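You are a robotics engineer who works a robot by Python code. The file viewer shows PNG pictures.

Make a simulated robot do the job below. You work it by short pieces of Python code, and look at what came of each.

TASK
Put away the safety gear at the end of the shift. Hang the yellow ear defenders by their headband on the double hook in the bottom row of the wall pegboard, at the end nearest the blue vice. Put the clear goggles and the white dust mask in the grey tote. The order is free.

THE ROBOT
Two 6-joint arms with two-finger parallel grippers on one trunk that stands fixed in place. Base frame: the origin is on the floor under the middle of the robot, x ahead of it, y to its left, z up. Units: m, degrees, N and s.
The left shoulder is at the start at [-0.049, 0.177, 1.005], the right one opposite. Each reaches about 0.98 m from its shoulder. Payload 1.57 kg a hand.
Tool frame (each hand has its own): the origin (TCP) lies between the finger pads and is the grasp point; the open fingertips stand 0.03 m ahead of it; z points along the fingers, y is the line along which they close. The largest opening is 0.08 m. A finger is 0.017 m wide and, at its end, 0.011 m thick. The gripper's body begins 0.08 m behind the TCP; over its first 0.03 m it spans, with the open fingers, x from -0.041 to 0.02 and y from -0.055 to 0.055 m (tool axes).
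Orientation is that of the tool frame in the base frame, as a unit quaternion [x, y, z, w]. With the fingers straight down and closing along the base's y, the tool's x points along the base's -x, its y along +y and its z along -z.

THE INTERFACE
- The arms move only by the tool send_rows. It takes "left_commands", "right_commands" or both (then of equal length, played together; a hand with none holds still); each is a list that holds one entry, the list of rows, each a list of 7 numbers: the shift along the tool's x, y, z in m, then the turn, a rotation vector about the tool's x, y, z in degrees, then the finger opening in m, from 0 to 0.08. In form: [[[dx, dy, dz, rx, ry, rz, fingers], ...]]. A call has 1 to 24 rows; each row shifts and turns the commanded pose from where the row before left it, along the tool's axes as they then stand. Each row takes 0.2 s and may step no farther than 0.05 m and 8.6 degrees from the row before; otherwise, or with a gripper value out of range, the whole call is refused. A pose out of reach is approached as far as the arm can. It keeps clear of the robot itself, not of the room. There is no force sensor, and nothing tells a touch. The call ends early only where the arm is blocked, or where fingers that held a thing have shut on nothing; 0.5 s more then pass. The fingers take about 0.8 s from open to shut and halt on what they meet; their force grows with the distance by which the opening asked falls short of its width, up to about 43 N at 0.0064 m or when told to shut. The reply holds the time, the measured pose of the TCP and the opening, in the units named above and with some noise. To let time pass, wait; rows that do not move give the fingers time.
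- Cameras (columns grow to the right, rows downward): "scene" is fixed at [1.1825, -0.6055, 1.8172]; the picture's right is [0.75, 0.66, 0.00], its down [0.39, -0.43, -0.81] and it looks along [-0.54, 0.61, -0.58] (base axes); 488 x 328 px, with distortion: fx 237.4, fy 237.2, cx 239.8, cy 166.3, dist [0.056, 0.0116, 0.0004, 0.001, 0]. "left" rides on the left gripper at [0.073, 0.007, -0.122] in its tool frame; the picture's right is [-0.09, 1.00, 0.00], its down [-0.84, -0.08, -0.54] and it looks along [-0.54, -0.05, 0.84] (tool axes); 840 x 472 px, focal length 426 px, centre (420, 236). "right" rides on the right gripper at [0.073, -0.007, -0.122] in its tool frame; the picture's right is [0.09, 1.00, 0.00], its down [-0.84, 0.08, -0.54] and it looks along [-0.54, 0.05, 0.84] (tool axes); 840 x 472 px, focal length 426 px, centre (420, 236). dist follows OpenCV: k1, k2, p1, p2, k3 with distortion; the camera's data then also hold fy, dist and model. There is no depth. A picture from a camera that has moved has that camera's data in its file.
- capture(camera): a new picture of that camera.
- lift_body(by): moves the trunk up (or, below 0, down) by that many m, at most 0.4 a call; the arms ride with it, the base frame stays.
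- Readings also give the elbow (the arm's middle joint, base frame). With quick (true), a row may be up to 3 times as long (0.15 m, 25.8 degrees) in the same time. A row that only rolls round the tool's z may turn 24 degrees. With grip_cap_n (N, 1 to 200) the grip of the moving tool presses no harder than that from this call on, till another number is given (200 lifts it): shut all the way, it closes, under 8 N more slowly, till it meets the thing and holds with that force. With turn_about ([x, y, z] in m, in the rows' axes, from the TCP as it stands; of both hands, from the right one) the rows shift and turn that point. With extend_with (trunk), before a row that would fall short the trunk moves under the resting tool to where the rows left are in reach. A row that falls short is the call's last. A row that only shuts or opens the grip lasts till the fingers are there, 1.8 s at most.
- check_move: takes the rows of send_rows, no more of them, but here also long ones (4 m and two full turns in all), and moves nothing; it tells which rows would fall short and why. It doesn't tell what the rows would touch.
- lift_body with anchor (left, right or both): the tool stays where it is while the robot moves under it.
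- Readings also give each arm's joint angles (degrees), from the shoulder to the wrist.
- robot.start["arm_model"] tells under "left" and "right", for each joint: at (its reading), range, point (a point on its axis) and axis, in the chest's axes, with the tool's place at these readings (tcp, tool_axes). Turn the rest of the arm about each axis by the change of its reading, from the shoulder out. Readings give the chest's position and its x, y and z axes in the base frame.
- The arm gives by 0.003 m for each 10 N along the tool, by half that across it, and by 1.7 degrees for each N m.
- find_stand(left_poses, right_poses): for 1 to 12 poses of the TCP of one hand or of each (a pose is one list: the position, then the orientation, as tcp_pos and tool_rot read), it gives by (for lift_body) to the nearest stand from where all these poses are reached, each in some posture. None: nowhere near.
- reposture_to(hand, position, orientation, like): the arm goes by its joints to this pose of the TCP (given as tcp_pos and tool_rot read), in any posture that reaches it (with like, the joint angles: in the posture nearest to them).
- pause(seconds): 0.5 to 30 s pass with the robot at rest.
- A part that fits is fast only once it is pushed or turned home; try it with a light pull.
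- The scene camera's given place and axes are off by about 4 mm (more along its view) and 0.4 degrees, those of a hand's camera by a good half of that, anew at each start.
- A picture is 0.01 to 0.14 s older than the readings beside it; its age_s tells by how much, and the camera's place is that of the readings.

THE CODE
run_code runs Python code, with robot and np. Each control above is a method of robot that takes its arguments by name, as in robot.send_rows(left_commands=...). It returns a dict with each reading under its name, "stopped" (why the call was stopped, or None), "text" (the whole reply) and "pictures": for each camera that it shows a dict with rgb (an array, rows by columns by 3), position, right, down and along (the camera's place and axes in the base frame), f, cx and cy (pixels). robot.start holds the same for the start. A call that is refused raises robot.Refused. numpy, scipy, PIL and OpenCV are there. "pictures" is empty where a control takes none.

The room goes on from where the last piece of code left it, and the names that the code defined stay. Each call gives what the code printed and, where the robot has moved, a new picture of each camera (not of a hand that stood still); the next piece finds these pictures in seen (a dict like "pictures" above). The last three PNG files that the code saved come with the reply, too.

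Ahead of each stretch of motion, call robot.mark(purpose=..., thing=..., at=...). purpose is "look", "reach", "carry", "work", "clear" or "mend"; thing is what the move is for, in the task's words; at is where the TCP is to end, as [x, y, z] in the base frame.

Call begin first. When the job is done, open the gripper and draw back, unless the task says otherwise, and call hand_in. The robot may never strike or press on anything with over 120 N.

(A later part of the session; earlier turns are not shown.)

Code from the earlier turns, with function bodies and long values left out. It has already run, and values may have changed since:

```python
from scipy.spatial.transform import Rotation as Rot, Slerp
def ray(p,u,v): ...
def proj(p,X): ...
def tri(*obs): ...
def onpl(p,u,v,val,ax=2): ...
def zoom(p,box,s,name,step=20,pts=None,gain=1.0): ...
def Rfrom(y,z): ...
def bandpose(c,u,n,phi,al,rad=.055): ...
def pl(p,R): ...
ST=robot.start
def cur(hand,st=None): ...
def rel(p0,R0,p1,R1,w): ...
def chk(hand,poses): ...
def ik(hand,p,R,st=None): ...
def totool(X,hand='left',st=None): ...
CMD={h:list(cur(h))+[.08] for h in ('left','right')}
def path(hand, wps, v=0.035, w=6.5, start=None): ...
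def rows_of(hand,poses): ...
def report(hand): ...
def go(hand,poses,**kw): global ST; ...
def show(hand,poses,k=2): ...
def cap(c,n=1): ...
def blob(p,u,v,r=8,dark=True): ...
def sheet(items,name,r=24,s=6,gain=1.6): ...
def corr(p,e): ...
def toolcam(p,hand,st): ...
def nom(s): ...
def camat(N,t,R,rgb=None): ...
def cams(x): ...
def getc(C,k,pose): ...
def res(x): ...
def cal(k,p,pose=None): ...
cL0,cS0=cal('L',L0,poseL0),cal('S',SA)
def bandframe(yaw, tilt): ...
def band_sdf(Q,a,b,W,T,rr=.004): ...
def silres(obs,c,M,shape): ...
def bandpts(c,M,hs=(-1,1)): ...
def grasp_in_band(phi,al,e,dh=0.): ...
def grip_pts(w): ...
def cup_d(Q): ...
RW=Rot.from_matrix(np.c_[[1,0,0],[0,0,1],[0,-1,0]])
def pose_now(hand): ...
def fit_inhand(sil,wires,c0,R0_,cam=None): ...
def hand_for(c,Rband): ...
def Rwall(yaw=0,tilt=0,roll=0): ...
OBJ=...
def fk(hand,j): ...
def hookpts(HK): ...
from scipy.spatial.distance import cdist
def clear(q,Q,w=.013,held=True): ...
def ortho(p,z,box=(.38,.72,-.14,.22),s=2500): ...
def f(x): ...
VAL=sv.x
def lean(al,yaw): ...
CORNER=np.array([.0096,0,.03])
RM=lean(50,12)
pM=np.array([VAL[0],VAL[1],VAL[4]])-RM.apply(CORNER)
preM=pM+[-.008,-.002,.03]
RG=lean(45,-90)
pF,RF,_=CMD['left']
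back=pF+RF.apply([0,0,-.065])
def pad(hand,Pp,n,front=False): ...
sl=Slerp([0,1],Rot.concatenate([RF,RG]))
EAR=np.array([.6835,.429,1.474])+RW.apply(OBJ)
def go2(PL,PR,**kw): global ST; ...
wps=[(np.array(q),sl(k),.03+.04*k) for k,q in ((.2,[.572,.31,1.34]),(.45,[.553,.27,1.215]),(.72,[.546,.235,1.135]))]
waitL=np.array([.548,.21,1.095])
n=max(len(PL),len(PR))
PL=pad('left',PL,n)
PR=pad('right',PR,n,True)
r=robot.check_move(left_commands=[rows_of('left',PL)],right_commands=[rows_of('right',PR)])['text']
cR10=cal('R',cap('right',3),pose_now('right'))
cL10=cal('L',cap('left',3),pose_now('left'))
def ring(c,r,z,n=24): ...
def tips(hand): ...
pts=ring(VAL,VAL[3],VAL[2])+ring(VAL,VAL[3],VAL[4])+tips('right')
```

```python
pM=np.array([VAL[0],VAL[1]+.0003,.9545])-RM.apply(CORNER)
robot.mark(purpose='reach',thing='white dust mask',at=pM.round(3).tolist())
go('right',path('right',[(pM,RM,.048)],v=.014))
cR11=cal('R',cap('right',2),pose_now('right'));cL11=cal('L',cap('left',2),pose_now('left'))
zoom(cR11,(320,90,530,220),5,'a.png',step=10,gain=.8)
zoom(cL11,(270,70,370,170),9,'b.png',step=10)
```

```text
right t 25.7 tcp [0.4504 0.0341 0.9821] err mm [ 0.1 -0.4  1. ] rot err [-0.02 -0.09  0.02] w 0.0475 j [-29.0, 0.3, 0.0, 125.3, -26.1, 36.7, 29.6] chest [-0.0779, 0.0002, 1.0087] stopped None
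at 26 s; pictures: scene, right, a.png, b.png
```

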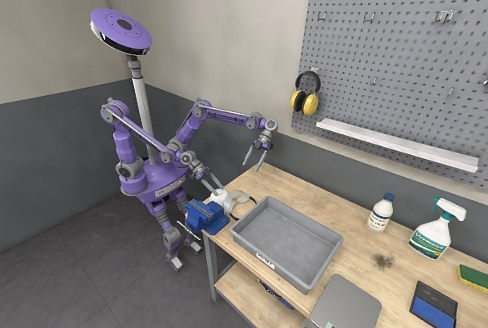

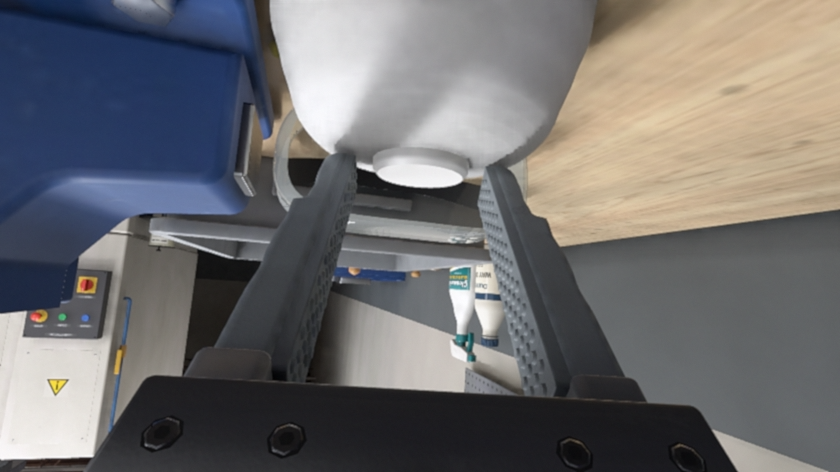

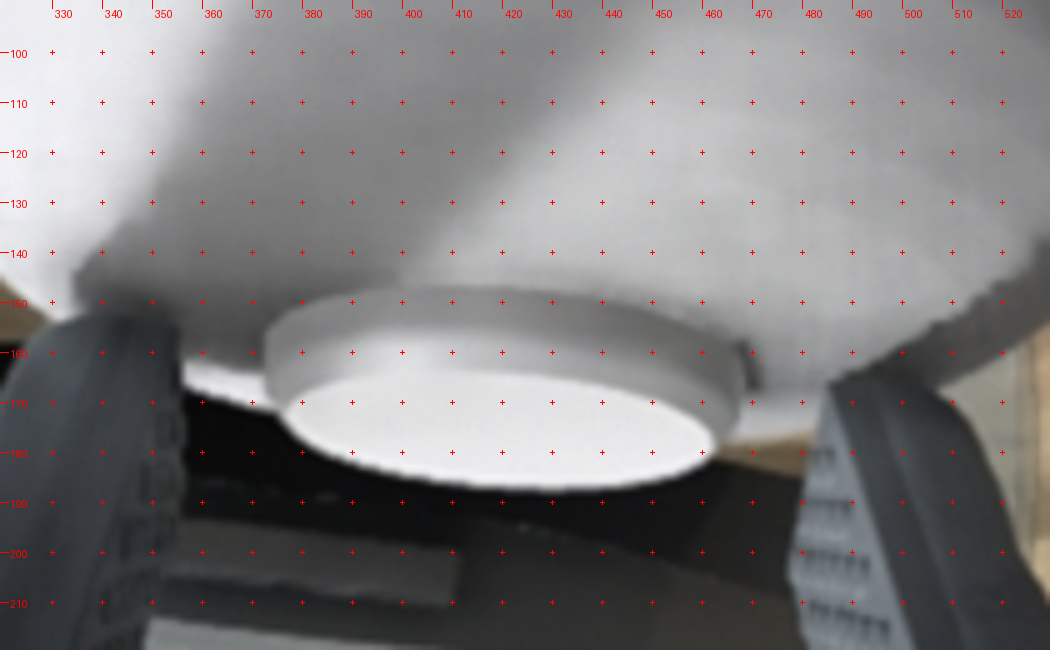

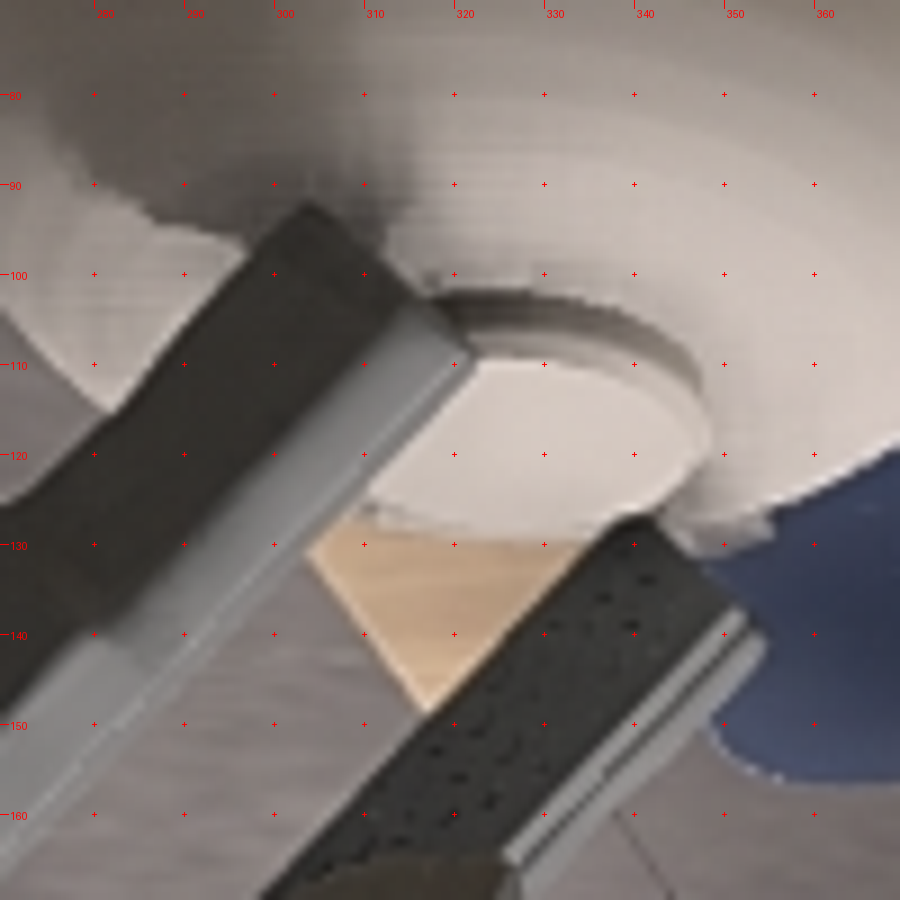

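```python
go('right',[(pM,RM,0.)],grip_cap_n=18)
cR12=cal('R',cap('right',1),pose_now('right'))
zoom(cR12,(320,90,530,220),5,'a.png',step=10,gain=.8)
RM2=lean(50,9);pM2=np.array([.835,-.036,.9545+.004])-RM2.apply(CORNER)
if .028<ST['right_width']<.04:
    robot.mark(purpose='carry',thing='white dust mask',at=pM2.round(3).tolist())
    go('right',path('right',[(pM+[-.006,0,.008],RM,0),(pM+[-.012,0,.045],RM,0)],v=.016))
    cL12=cal('L',cap('left',2),pose_now('left'))
    zoom(cL12,(200,0,560,240),3,'b.png',step=20)
```

```text
right t 29.2 tcp [0.4495 0.0349 0.9831] err mm [-0.8  0.4  2. ] rot err [-0.01 -0.19  0.01] w 0.0248 j [-29.1, 0.2, 0.0, 125.2, -26.3, 36.6, 29.7] chest [-0.0783, 0.0004, 1.0087] stopped None
at 29 s; pictures: scene, right, a.png
```

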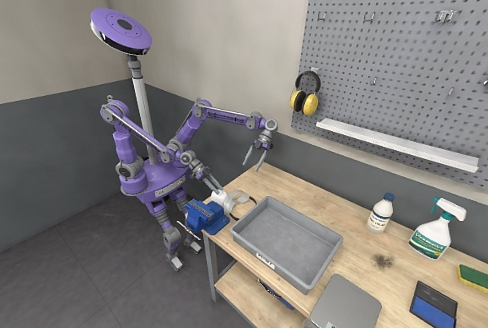

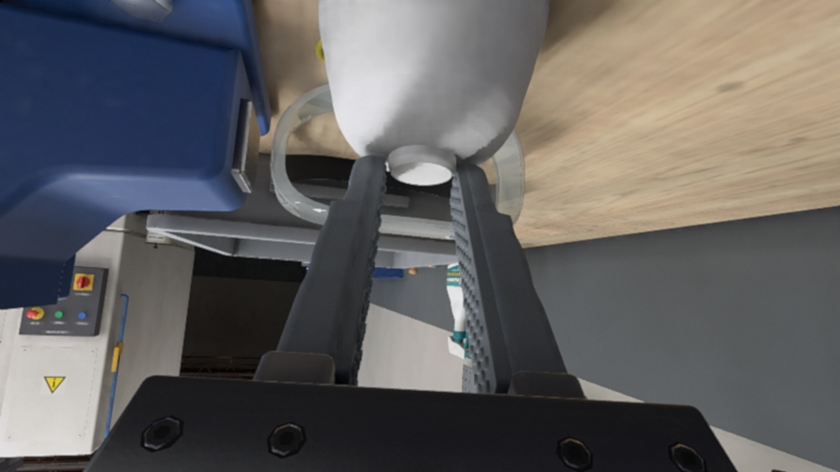

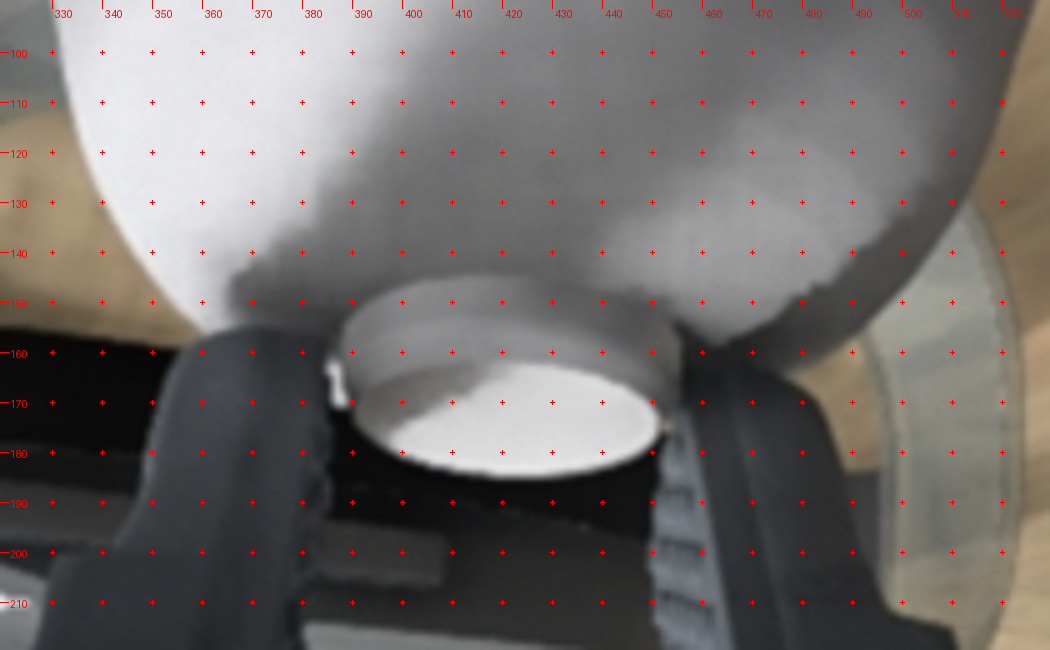

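```python
print(ST['text'])
cL12=cal('L',cap('left',2),pose_now('left'))
zoom(cL12,(200,0,640,200),3,'b.png',step=20,gain=1.3)
zoom(cL11,(200,0,640,200),3,'a.png',step=20,gain=1.3)
```

```text
t: 29.2
left_tcp_pos: [0.5467, 0.21, 1.0954]
left_tool_rot: [0.654, 0.654, -0.27, 0.268]
left_width: 0.0706
left_joint angles: [18.6, 30.5, 0.0, 85.2, 44.7, 98.0, -108.4]
left_elbow: [0.1522, 0.2328, 1.2766]
right_tcp_pos: [0.4495, 0.0349, 0.9831]
right_tool_rot: [-0.095, 0.901, 0.044, 0.422]
right_width: 0.0248
right_joint angles: [-29.1, 0.2, 0.0, 125.2, -26.3, 36.6, 29.7]
right_elbow: [0.0002, -0.1771, 1.344]
right joints allow a turn about the tool's z of: [140.0, -200.0]
trunk travel left (down, up): [-0.286, 0.041]
chest position: [-0.0783, 0.0004, 1.0087]
chest axes: [[0.9915, 0.0, -0.1302], [0.0, 1.0, -0.0002], [0.1302, 0.0002, 0.9915]]
at 29 s; pictures: b.png, a.png
```

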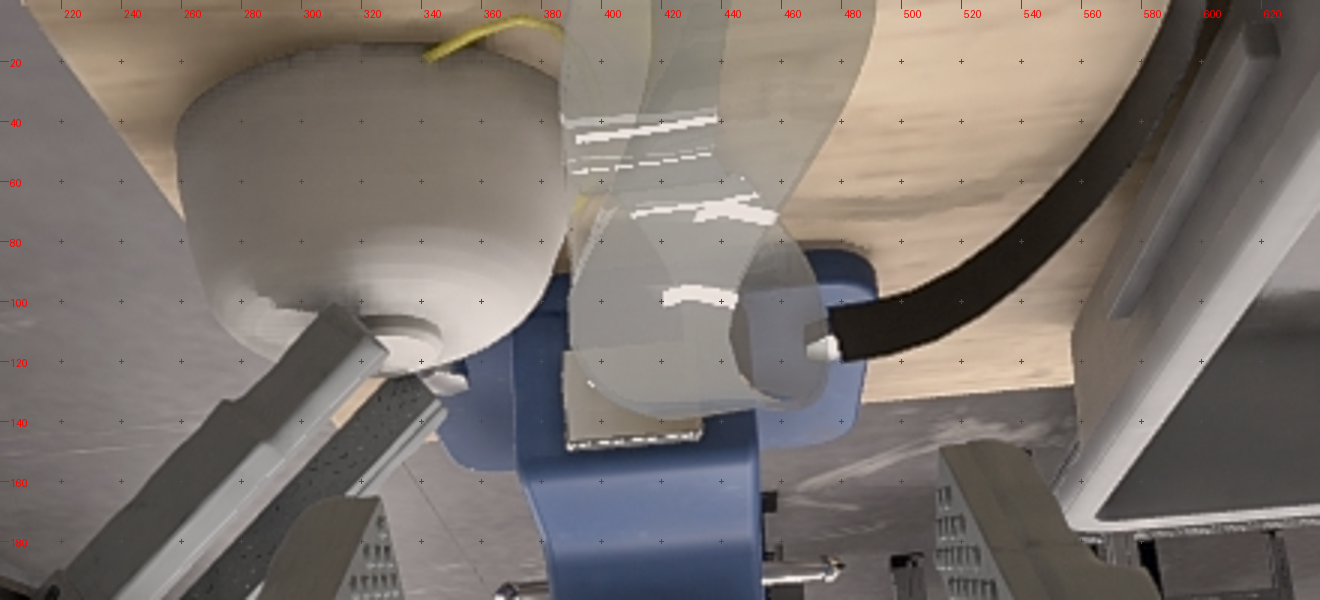

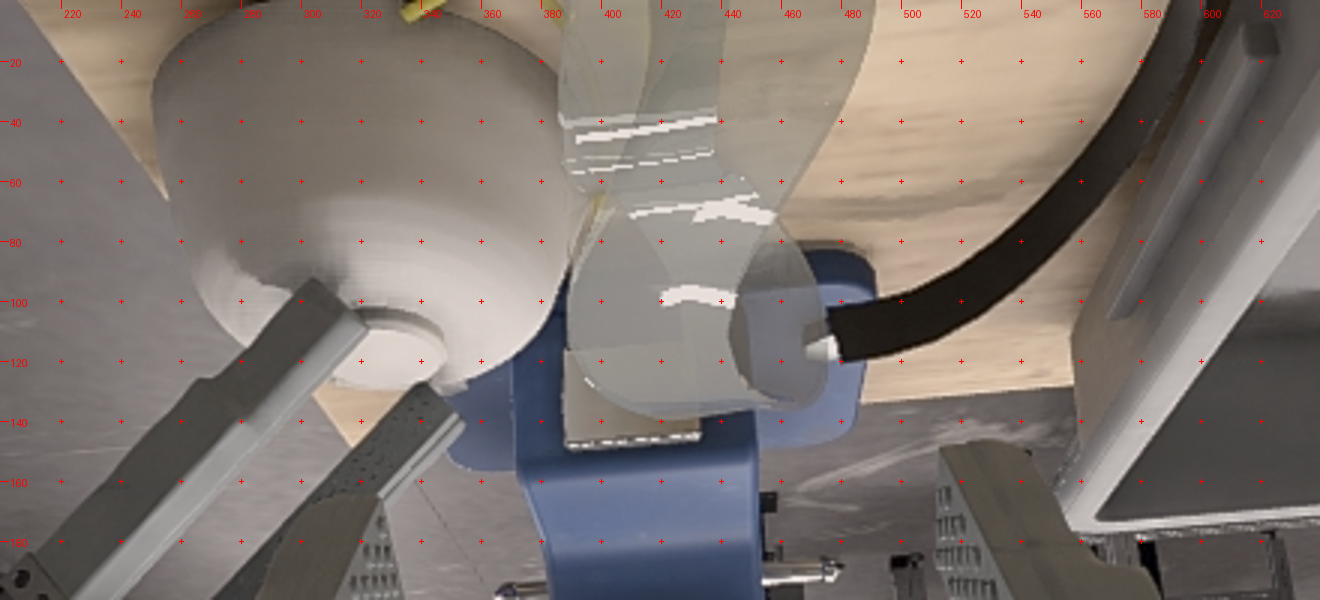

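```python
robot.mark(purpose='carry',thing='white dust mask',at=pM2.round(3).tolist())
go('right',path('right',[(pM+[-.004,0,.008],RM,0),(pM+[-.010,0,.05],RM,0)],v=.016),grip_cap_n=10)
cL12=cal('L',cap('left',2),pose_now('left'))
zoom(cL12,(200,0,560,240),3,'b.png',step=20)
```

```text
right t 30.6 tcp [0.4404 0.0344 1.0338] err mm [ 0.1 -0.1  2.7] rot err [-0.1  -0.36 -0.03] w 0.0234 j [-30.5, -7.0, 0.0, 114.5, -28.0, 37.4, 31.8] chest [-0.0778, 0.0002, 1.0087] stopped None
at 31 s; pictures: scene, right, b.png
```

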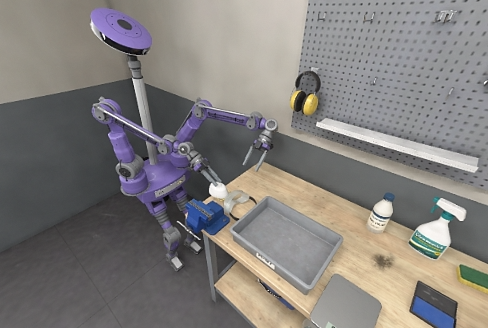

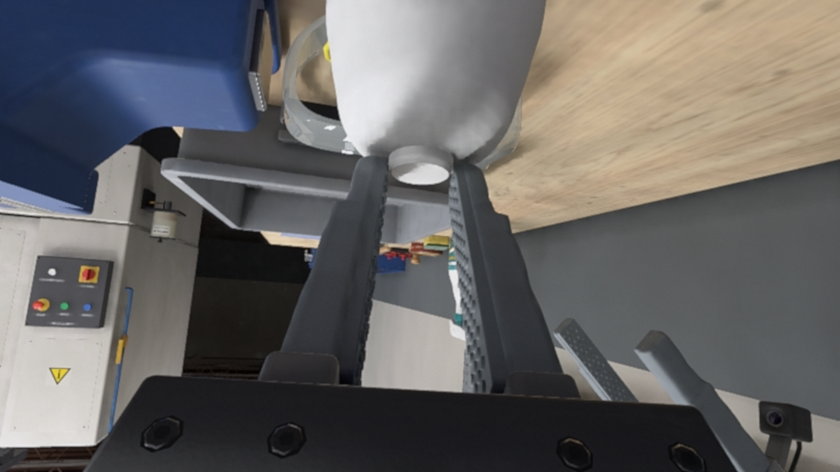

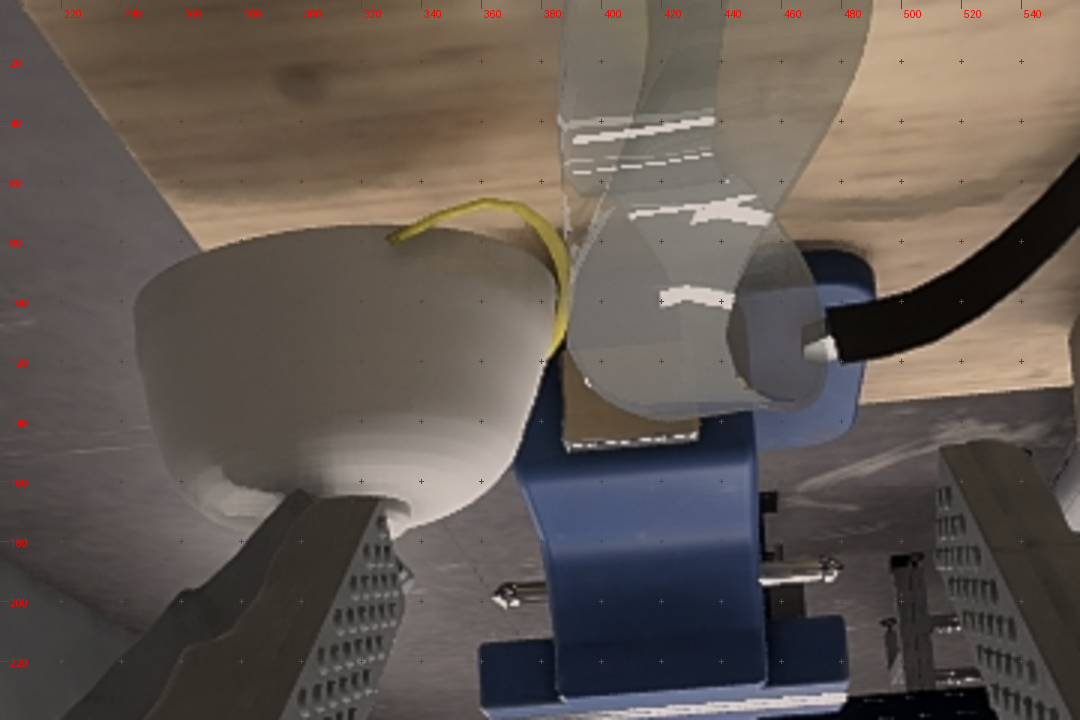

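```python
zc=pM[2]+.10
PM=path('right',[(np.array([.455,.033,zc-.012]),RM,0),(np.array([.56,.022,zc+.003]),RM,0),(np.array([.745,-.022,zc-.004]),RM2,0),(pM2+[-.022,.002,.055],RM2,0),(pM2+[0,0,.008],RM2,0)],v=.033)
show('right',PM)
r=robot.check_move(right_commands=[rows_of('right',PM)])['text'];print(len(PM),r)
if 'every row' in r:
    go('right',PM)
    cS13=cal('S',cap('scene',3));zoom(cS13,(200,160,350,300),8,'a.png',step=10)
    cL13=cal('L',cap('left',2),pose_now('left'));zoom(cL13,(500,0,840,300),3,'b.png',gain=1.3)
```

```text
[0.443 0.034 1.044] 0.3319 [ 30.4  -7.8 112.  -27.5  37.4  31.4]
[0.482 0.03  1.077] 0.3789 [ 27.2  -5.1 105.  -23.7  36.1  26.6]
[0.545 0.024 1.084] 0.4283 [ 22.7   3.2 102.4 -17.7  34.5  19.3]
[0.608 0.013 1.084] 0.4763 [ 18.8  12.   99.6 -12.8  33.6  13.5]
[ 0.669 -0.002  1.082] 0.5249 [15.6 21.  95.7 -9.9 33.2 10.2]
[ 0.731 -0.018  1.078] 0.5743 [12.8 31.  90.1 -7.1 32.9  7.1]
[ 0.785 -0.034  1.053] 0.6119 [10.3 42.1 86.2 -3.4 32.6  2.6]
[ 0.815 -0.038  1.005] 0.6256 [ 9.4 50.4 87.6 -2.  32.6  0.9]
[ 0.818 -0.039  0.993] 0.6261 [ 9.3 51.7 88.6 -1.8 32.6  0.8]
16 every row is in reach
right t 34.3 tcp [ 0.8163 -0.0402  0.994 ] err mm [-2.1 -1.6  0.9] rot err [ 0.12 -0.34  0.03] w 0.0231 j [-9.2, 51.4, 0.0, 89.1, -1.3, 32.3, 0.3] chest [-0.0777, 0.0002, 1.0088] stopped None
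at 34 s; pictures: scene, right, a.png, b.png
```

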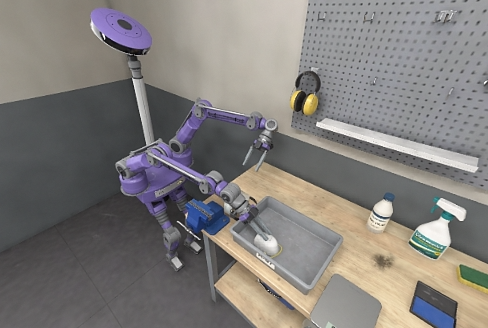

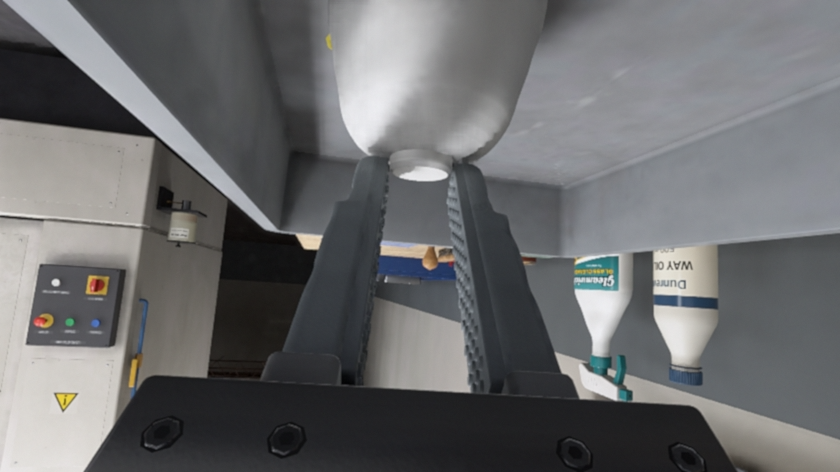

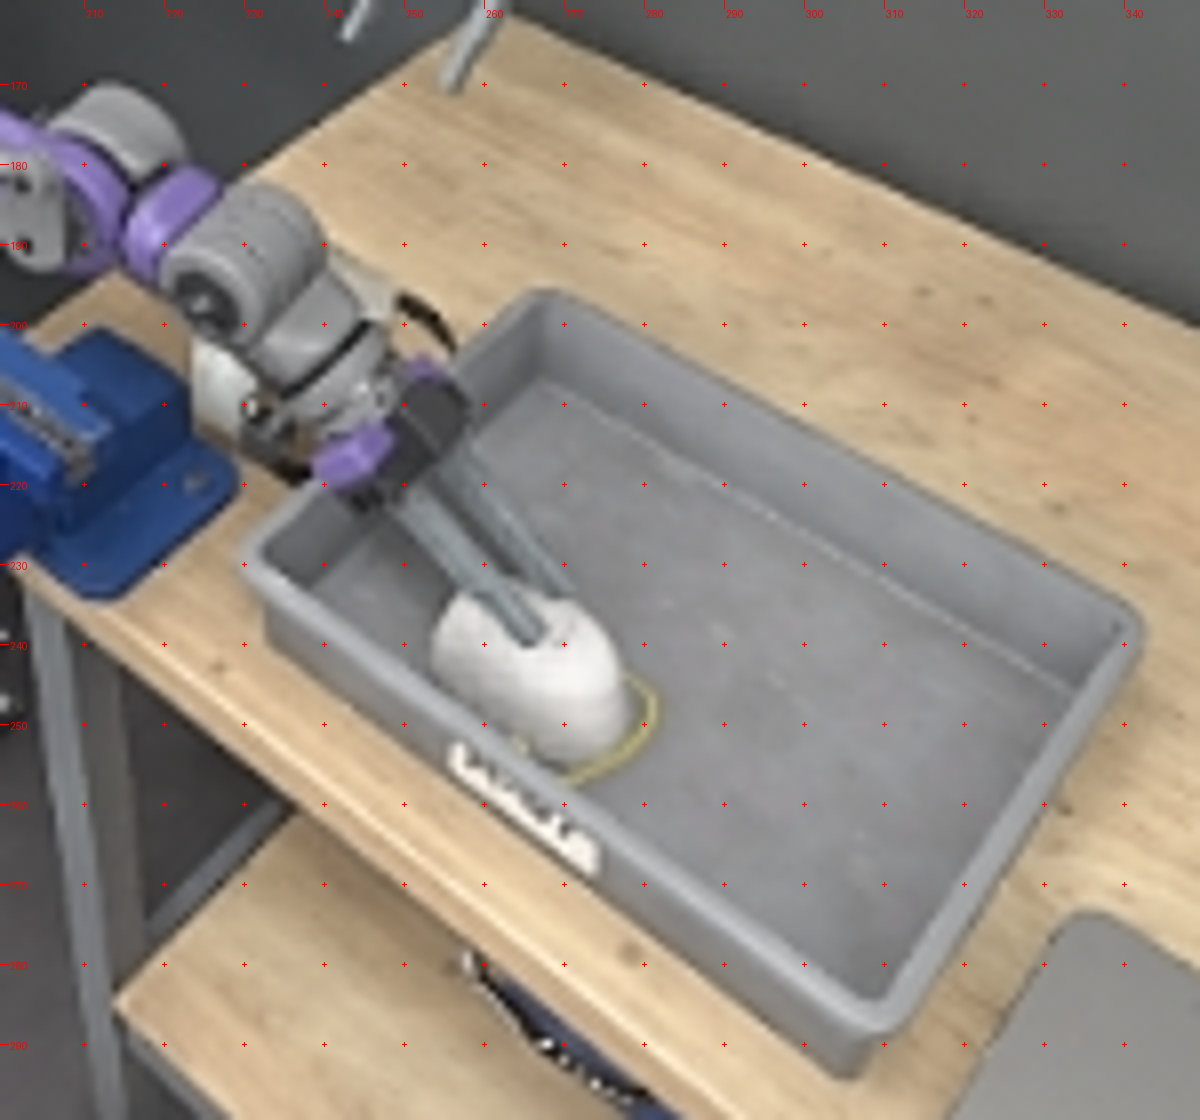

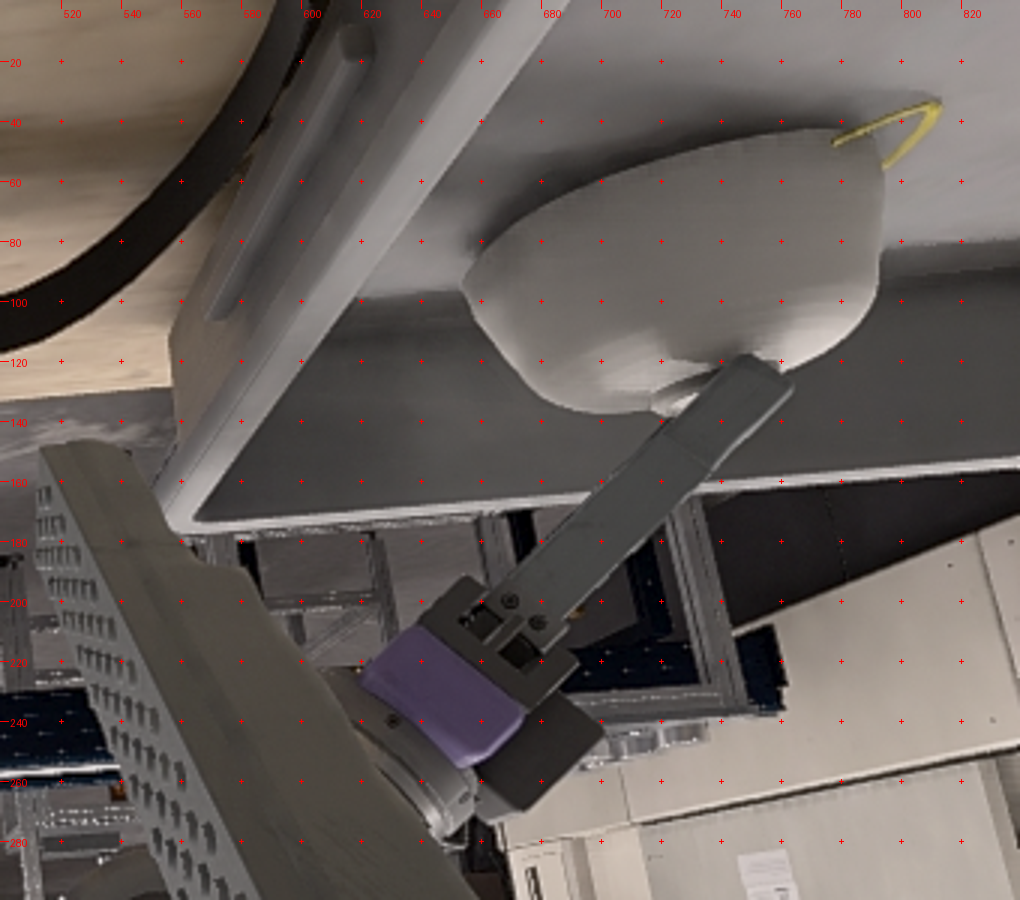

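```python
cR13=cal('R',cap('right',1),pose_now('right'))
print([onpl(cL13,u,v,.903) for u,v in ((620,99),(839,80))],[onpl(cR13,u,v,.903) for u,v in ((290,150),(270,40),(563,186),(839,84))])
print('mask rim',[onpl(cL0,u,v,.901) for u,v in ((329,60),(341,98),(335,109),(210,108))])
pM2=pM2+[0,0,.0005]
go('right',path('right',[(pM2,RM2,0)],v=.01))
parkR=np.array([.50,-.20,1.17]);RparkR=lean(45,0)
robot.mark(purpose='clear',thing='white dust mask',at=parkR.round(3).tolist())
go('right',[(pM2,RM2,.056)])
cL14=cal('L',cap('left',2),pose_now('left'));zoom(cL14,(500,0,840,300),3,'b.png',gain=1.3)
```

```text
[array([ 0.7553, -0.082 ,  0.903 ]), array([ 0.981 , -0.0835,  0.903 ])] [array([ 1.0606, -0.1069,  0.903 ]), array([ 0.8846, -0.1025,  0.903 ]), array([1.0658, 0.1593, 0.903 ]), array([0.8325, 0.1672, 0.903 ])]
mask rim [array([0.4786, 0.0957, 0.901 ]), array([0.5125, 0.0999, 0.901 ]), array([0.5221, 0.0923, 0.901 ]), array([ 0.5102, -0.0253,  0.901 ])]
right t 35.6 tcp [ 0.8173 -0.0391  0.9866] err mm [-1.1 -0.5  1. ] rot err [-0.22  0.04  0.14] w 0.0227 j [-9.3, 51.9, 0.0, 89.5, -1.8, 32.6, 0.5] chest [-0.0778, 0.0002, 1.0087] stopped None
right t 36.4 tcp [ 0.8173 -0.0391  0.9866] err mm [-1.1 -0.5  1. ] rot err [-0.22  0.04  0.14] w 0.0553 j [-9.3, 51.9, 0.0, 89.5, -1.8, 32.7, 0.5] chest [-0.0778, 0.0002, 1.0087] stopped None
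at 36 s; pictures: scene, right, b.png
```

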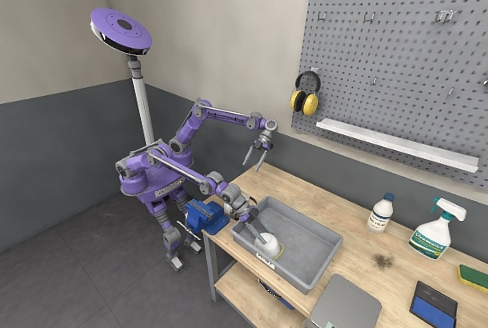

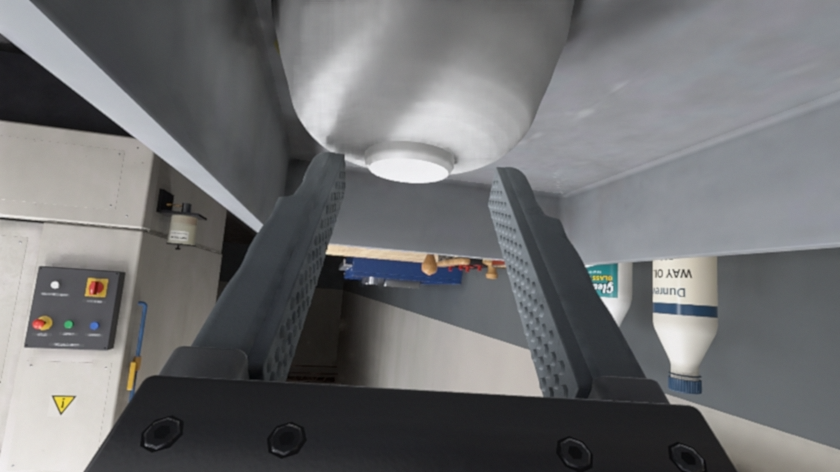

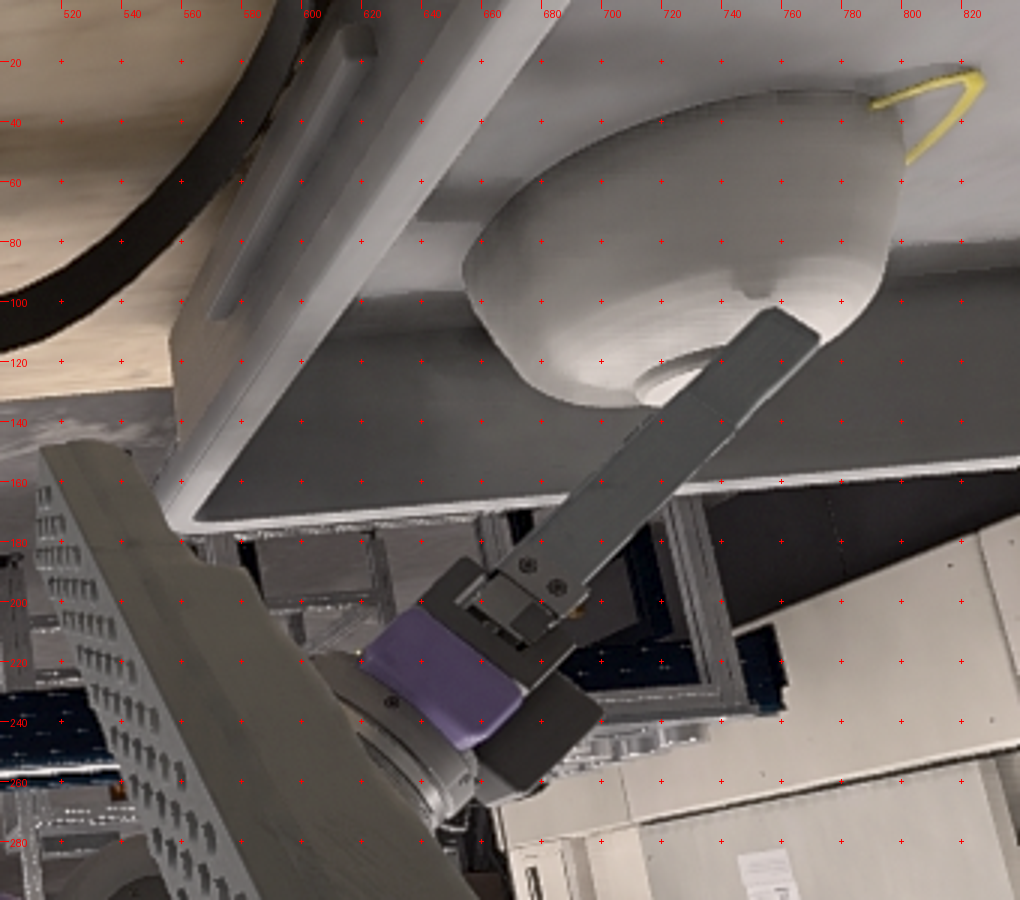

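```python
fL=[(230,153),(250,141.5),(270,137.5),(290,136),(310,137.5),(340,146),(360,156)];rL=[(228,206),(245,193),(265,186),(280,183.5),(322,183),(345,188),(375,195)]
fR=[(350,159),(390,164),(430,169),(480,178)];rR=[(350,186),(390,190),(430,196),(480,200)]
for z in (.955,.96,.965,.97):
    o=[]
    for A_,B_ in ((fL,fR),(rL,rR)):
        a=np.array([onpl(cL0,u,v,z) for u,v in A_]);b=np.array([onpl(cR10,u,v,z) for u,v in B_])
        c=np.polyfit(a[:,1],a[:,0],2);o.append(((b[:,0]-np.polyval(c,b[:,1])).round(4),round(-c[1]/2/c[0],4),round(np.polyval(c,-c[1]/2/c[0]),4)))
    print(z,o)
z=.965
pts=[onpl(cL0,u,v,z) for u,v in fL+rL]
zoom(cL14,(340,0,640,160),4,'a.png',pts=pts,gain=1.3)
zoom(cR10,(260,40,560,240),4,'b.png',pts=pts)
print('buckle',tri((cL0,384,190),(cL14,478,112)))
print('strap',[onpl(cL0,u,v,.94) for u,v in ((228,208),(232,222),(310,256),(340,256),(370,248),(388,232),(392,210))])
```

```text
0.955 [(array([0.0369, 0.0409, 0.0378, 0.0279]), np.float64(0.051), np.float64(0.5254)), (array([0.0697, 0.0686, 0.0659, 0.0379]), np.float64(0.0523), np.float64(0.5687))]
0.96 [(array([0.0203, 0.0252, 0.0239, 0.0172]), np.float64(0.0529), np.float64(0.5238)), (array([0.0493, 0.0496, 0.0487, 0.0251]), np.float64(0.0541), np.float64(0.5665))]
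0.965 [(array([0.0037, 0.0092, 0.0094, 0.0058]), np.float64(0.0548), np.float64(0.5222)), (array([0.0289, 0.0303, 0.031 , 0.0117]), np.float64(0.056), np.float64(0.5643))]
0.97 [(array([-0.0133, -0.0072, -0.0056, -0.0064]), np.float64(0.0567), np.float64(0.5205)), (array([ 0.0083,  0.0106,  0.013 , -0.0025]), np.float64(0.0579), np.float64(0.562))]
buckle (array([0.5679, 0.1403, 1.015 ]), [[-0.8, 15.2], [-20.2, -9.0]])
strap [array([ 0.5971, -0.0227,  0.94  ]), array([ 0.613 , -0.0241,  0.94  ]), array([0.6613, 0.0438, 0.94  ]), array([0.6643, 0.0752, 0.94  ]), array([0.6571, 0.1083, 0.94  ]), array([0.6393, 0.1296, 0.94  ]), array([0.6143, 0.1369, 0.94  ])]
at 36 s; pictures: a.png, b.png
```

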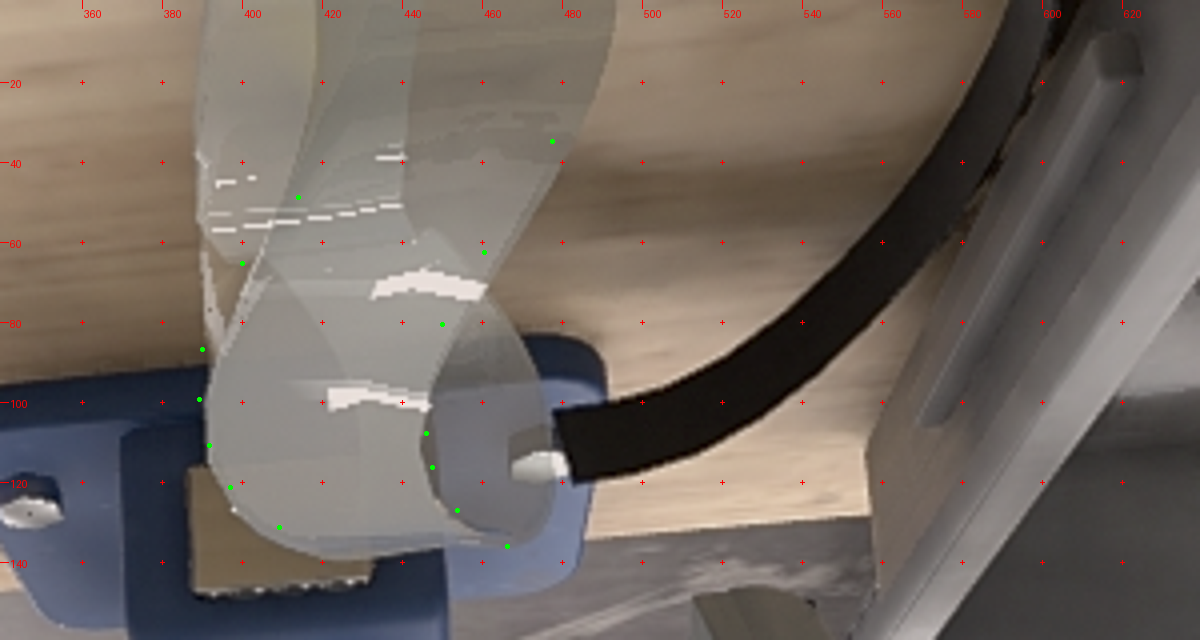

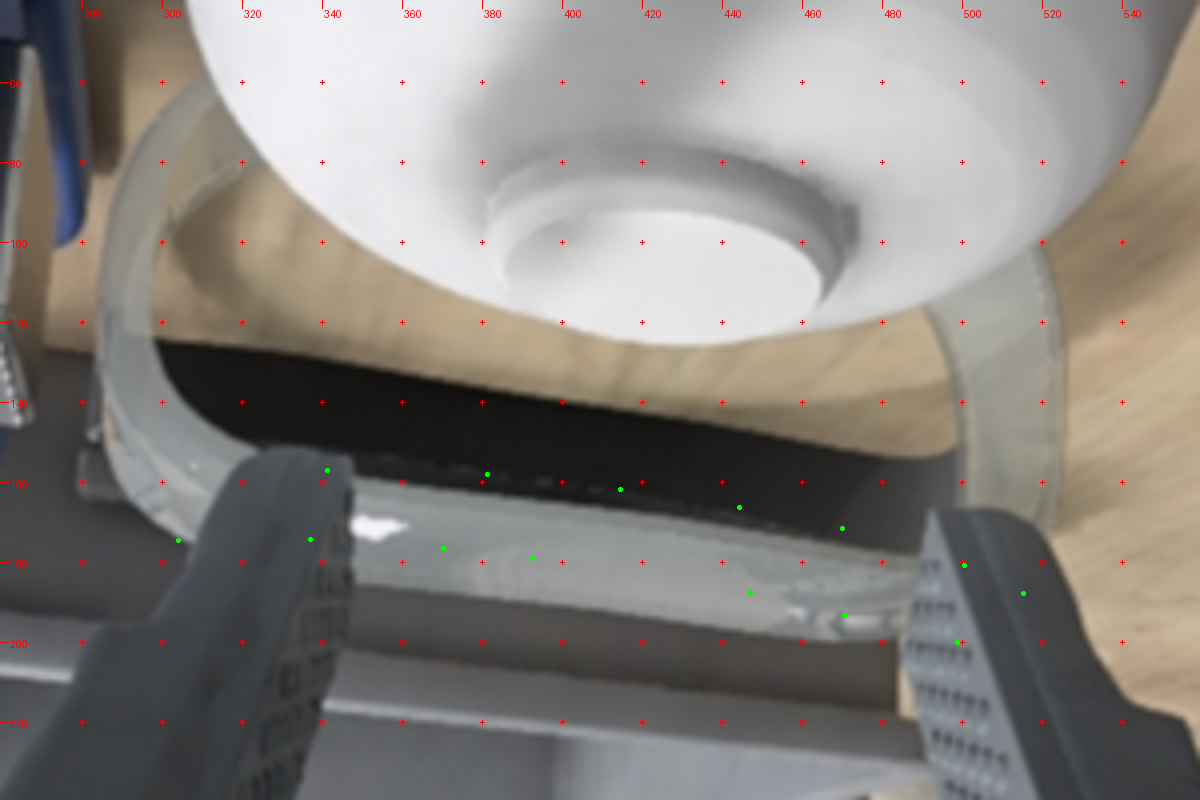

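```python
cR14=cal('R',cap('right',2),pose_now('right'));cS14=cal('S',cap('scene',3))
zoom(cL0,(280,230,470,380),6,'a.png',step=10)
print('valve',tri((cR14,410,169),(cL14,731,127)))
print('rim corner',tri((cL14,565,172.5),(cL0,171,306)))
for z in (.965,.97): print([onpl(cL0,u,v,z) for u,v in ((310,297),(415,291),(428,305),(432,360))],[onpl(cL14,u,v,z) for u,v in ((570,168),(689,0),(680,164))],[onpl(cR14,u,v,z) for u,v in ((839,249),(640,260))])
print('mask',[onpl(cL14,u,v,.905) for u,v in ((654,88),(670,60),(700,44),(730,34),(770,30),(826,25))])
```

```text
valve (array([ 0.8317, -0.0403,  0.9641]), [[0.2, -0.5], [0.1, 0.2]])
rim corner (array([ 0.692 , -0.1047,  0.9715]), [[-1.6, -1.0], [0.0, 2.0]])
[array([0.6962, 0.041 , 0.965 ]), array([0.6983, 0.1515, 0.965 ]), array([0.7188, 0.1633, 0.965 ]), array([0.8048, 0.1609, 0.965 ])] [array([ 0.7024, -0.1132,  0.965 ]), array([0.698 , 0.1382, 0.965 ]), array([ 0.8309, -0.1299,  0.965 ])] [array([0.8795, 0.2349, 0.965 ]), array([1.0281, 0.2193, 0.965 ])]
[array([0.692 , 0.0431, 0.97  ]), array([0.694 , 0.1519, 0.97  ]), array([0.7143, 0.1636, 0.97  ]), array([0.799 , 0.1612, 0.97  ])] [array([ 0.698 , -0.0993,  0.97  ]), array([0.6936, 0.1445, 0.97  ]), array([ 0.8226, -0.1155,  0.97  ])] [array([0.8565, 0.1993, 0.97  ]), array([0.9875, 0.1856, 0.97  ])]
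mask [array([ 0.7812, -0.0616,  0.905 ]), array([ 0.7736, -0.0137,  0.905 ]), array([0.7889, 0.0065, 0.905 ]), array([0.8078, 0.0165, 0.905 ]), array([0.84  , 0.0167, 0.905 ]), array([0.8852, 0.0162, 0.905 ])]
at 36 s; pictures: a.png
```

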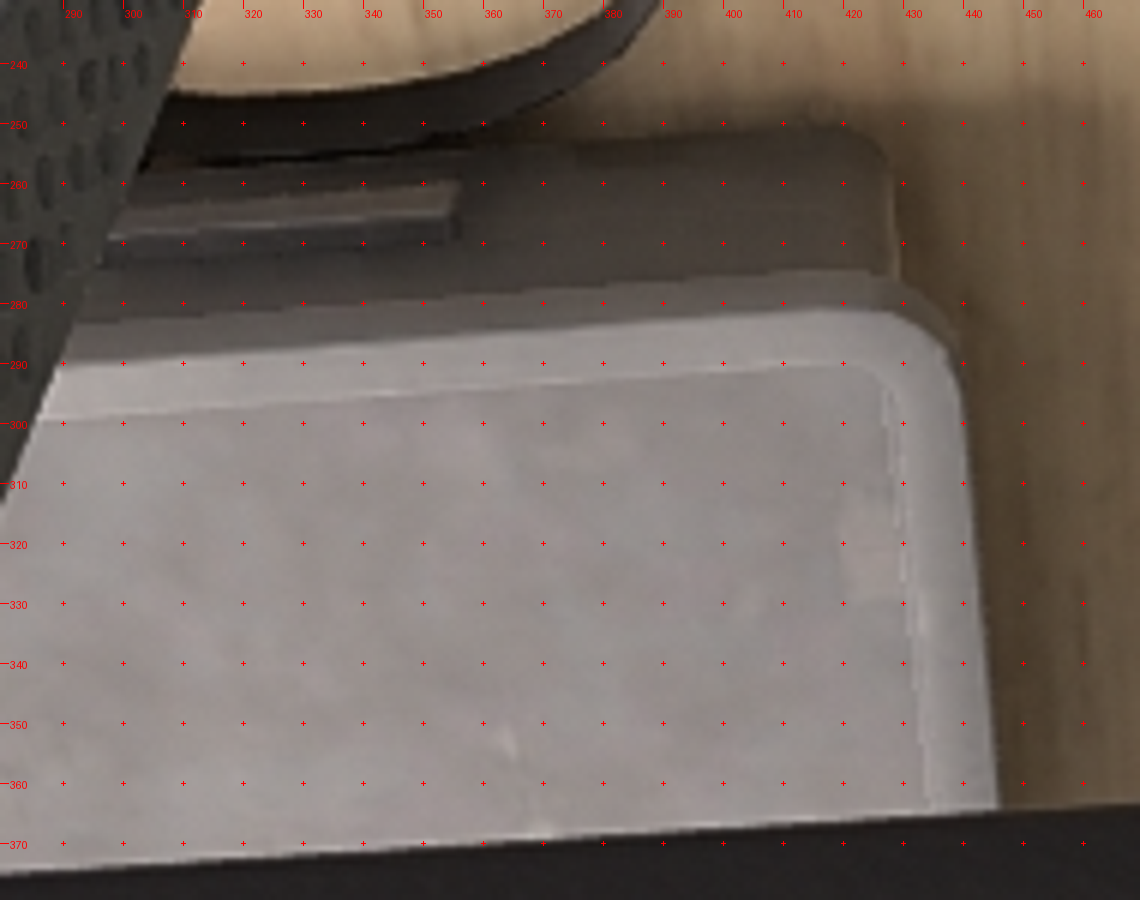

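```python
gP=np.array([.5418,.057,.963])
outl=[onpl(cL0,u,v,.968)[:2] for u,v in fL[1:-1]]+[np.array(a) for a in [(.535,.006),(.547,-.010),(.56,-.019),(.58,-.021),(.535,.109),(.547,.126),(.56,.135),(.58,.137)]]+[onpl(cL0,u,v,.944)[:2] for u,v in ((228,208),(232,222),(310,256),(340,256),(370,248),(388,232),(392,210))]
outl=np.array(outl);outl=np.r_[outl,np.c_[outl[-5:,0],.113-outl[-5:,1]]]-gP[:2]
ang=np.arctan2(outl[:,1],outl[:,0]-.05);rad=np.hypot(outl[:,1],outl[:,0]-.05);o=np.argsort(ang)
aa=np.linspace(-np.pi,np.pi,90);rr_=np.interp(aa,ang[o],rad[o],period=2*np.pi);OUT=np.c_[.05+rr_*np.cos(aa),rr_*np.sin(aa),0*aa]
print(OUT.min(0),OUT.max(0))
pG=gP+RG.apply([-.0015,0,-.005])
def place(x,y,yaw,dz=0):
    Z=Rot.from_euler('z',yaw,degrees=True);return np.array([x,y,gP[2]+.0037+dz])+Z.apply(pG-gP),Z*RG
def gclear(x,y,yaw):
    X=Rot.from_euler('z',yaw,degrees=True).apply(OUT)[:,:2]+[x,y]
    return np.array([X[:,0].min()-.695,.160-X[:,1].max(),np.linalg.norm(X-[.832,-.04],axis=1).min()-.058])
for yaw in (50,60,70,80,90,100,110,120):
    b=max(((gclear(x,y,yaw).min(),x,y) for x in np.arange(.73,.83,.002) for y in np.arange(.01,.08,.002)))
    print(yaw,np.round(b,4),ik('left',*place(b[1],b[2],yaw)),ik('left',*place(b[1],b[2],yaw,.09))[0])
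ortho(cL0,.94,box=(.48,.72,-.06,.2),s=4000).save('a.png')
zoom(cL0,(190,100,440,290),4,'b.png',pts=OUT+[gP[0],gP[1],.94])
```

```text
[-0.02035242 -0.08115867  0.        ] [0.1196975 0.0817927 0.       ]
50 [-0.0049  0.742   0.044 ] (np.float64(0.5863), array([ -2.8,  43. ,  97.7, -33.9,  49.4,  52.1])) 0.6134
60 [-0.0035  0.752   0.04  ] (np.float64(0.5824), array([ -5.1,  42.2,  98.4, -25. ,  43.2,  37.4])) 0.6096
70 [-0.0016  0.762   0.036 ] (np.float64(0.5839), array([ -7.7,  42.6,  98.2, -12.7,  39. ,  19.5])) 0.611
80 [0.0014 0.774  0.036 ] (np.float64(0.5924), array([-10. ,  44.4,  96.7,   1.4,  37.6,  -0.1])) 0.6191
90 [0.0043 0.782  0.036 ] (np.float64(0.6027), array([-12.2,  46.7,  94.8,  15.4,  39.2, -19.6])) 0.629
100 [0.0033 0.79   0.034 ] (np.float64(0.619), array([-14.5,  50.7,  91.3,  27.3,  43.3, -36.9])) 0.6446
110 [0.0018 0.8    0.034 ] (np.float64(0.6418), array([-16.2,  57.7,  84.7,  35.7,  49.2, -51. ])) 0.6665
120 [0.    0.808 0.036] (np.float64(0.6665), array([-17.5,   nan,   nan,  41.4,  55.9, -62.3])) 0.6903
at 36 s; pictures: a.png, b.png
```

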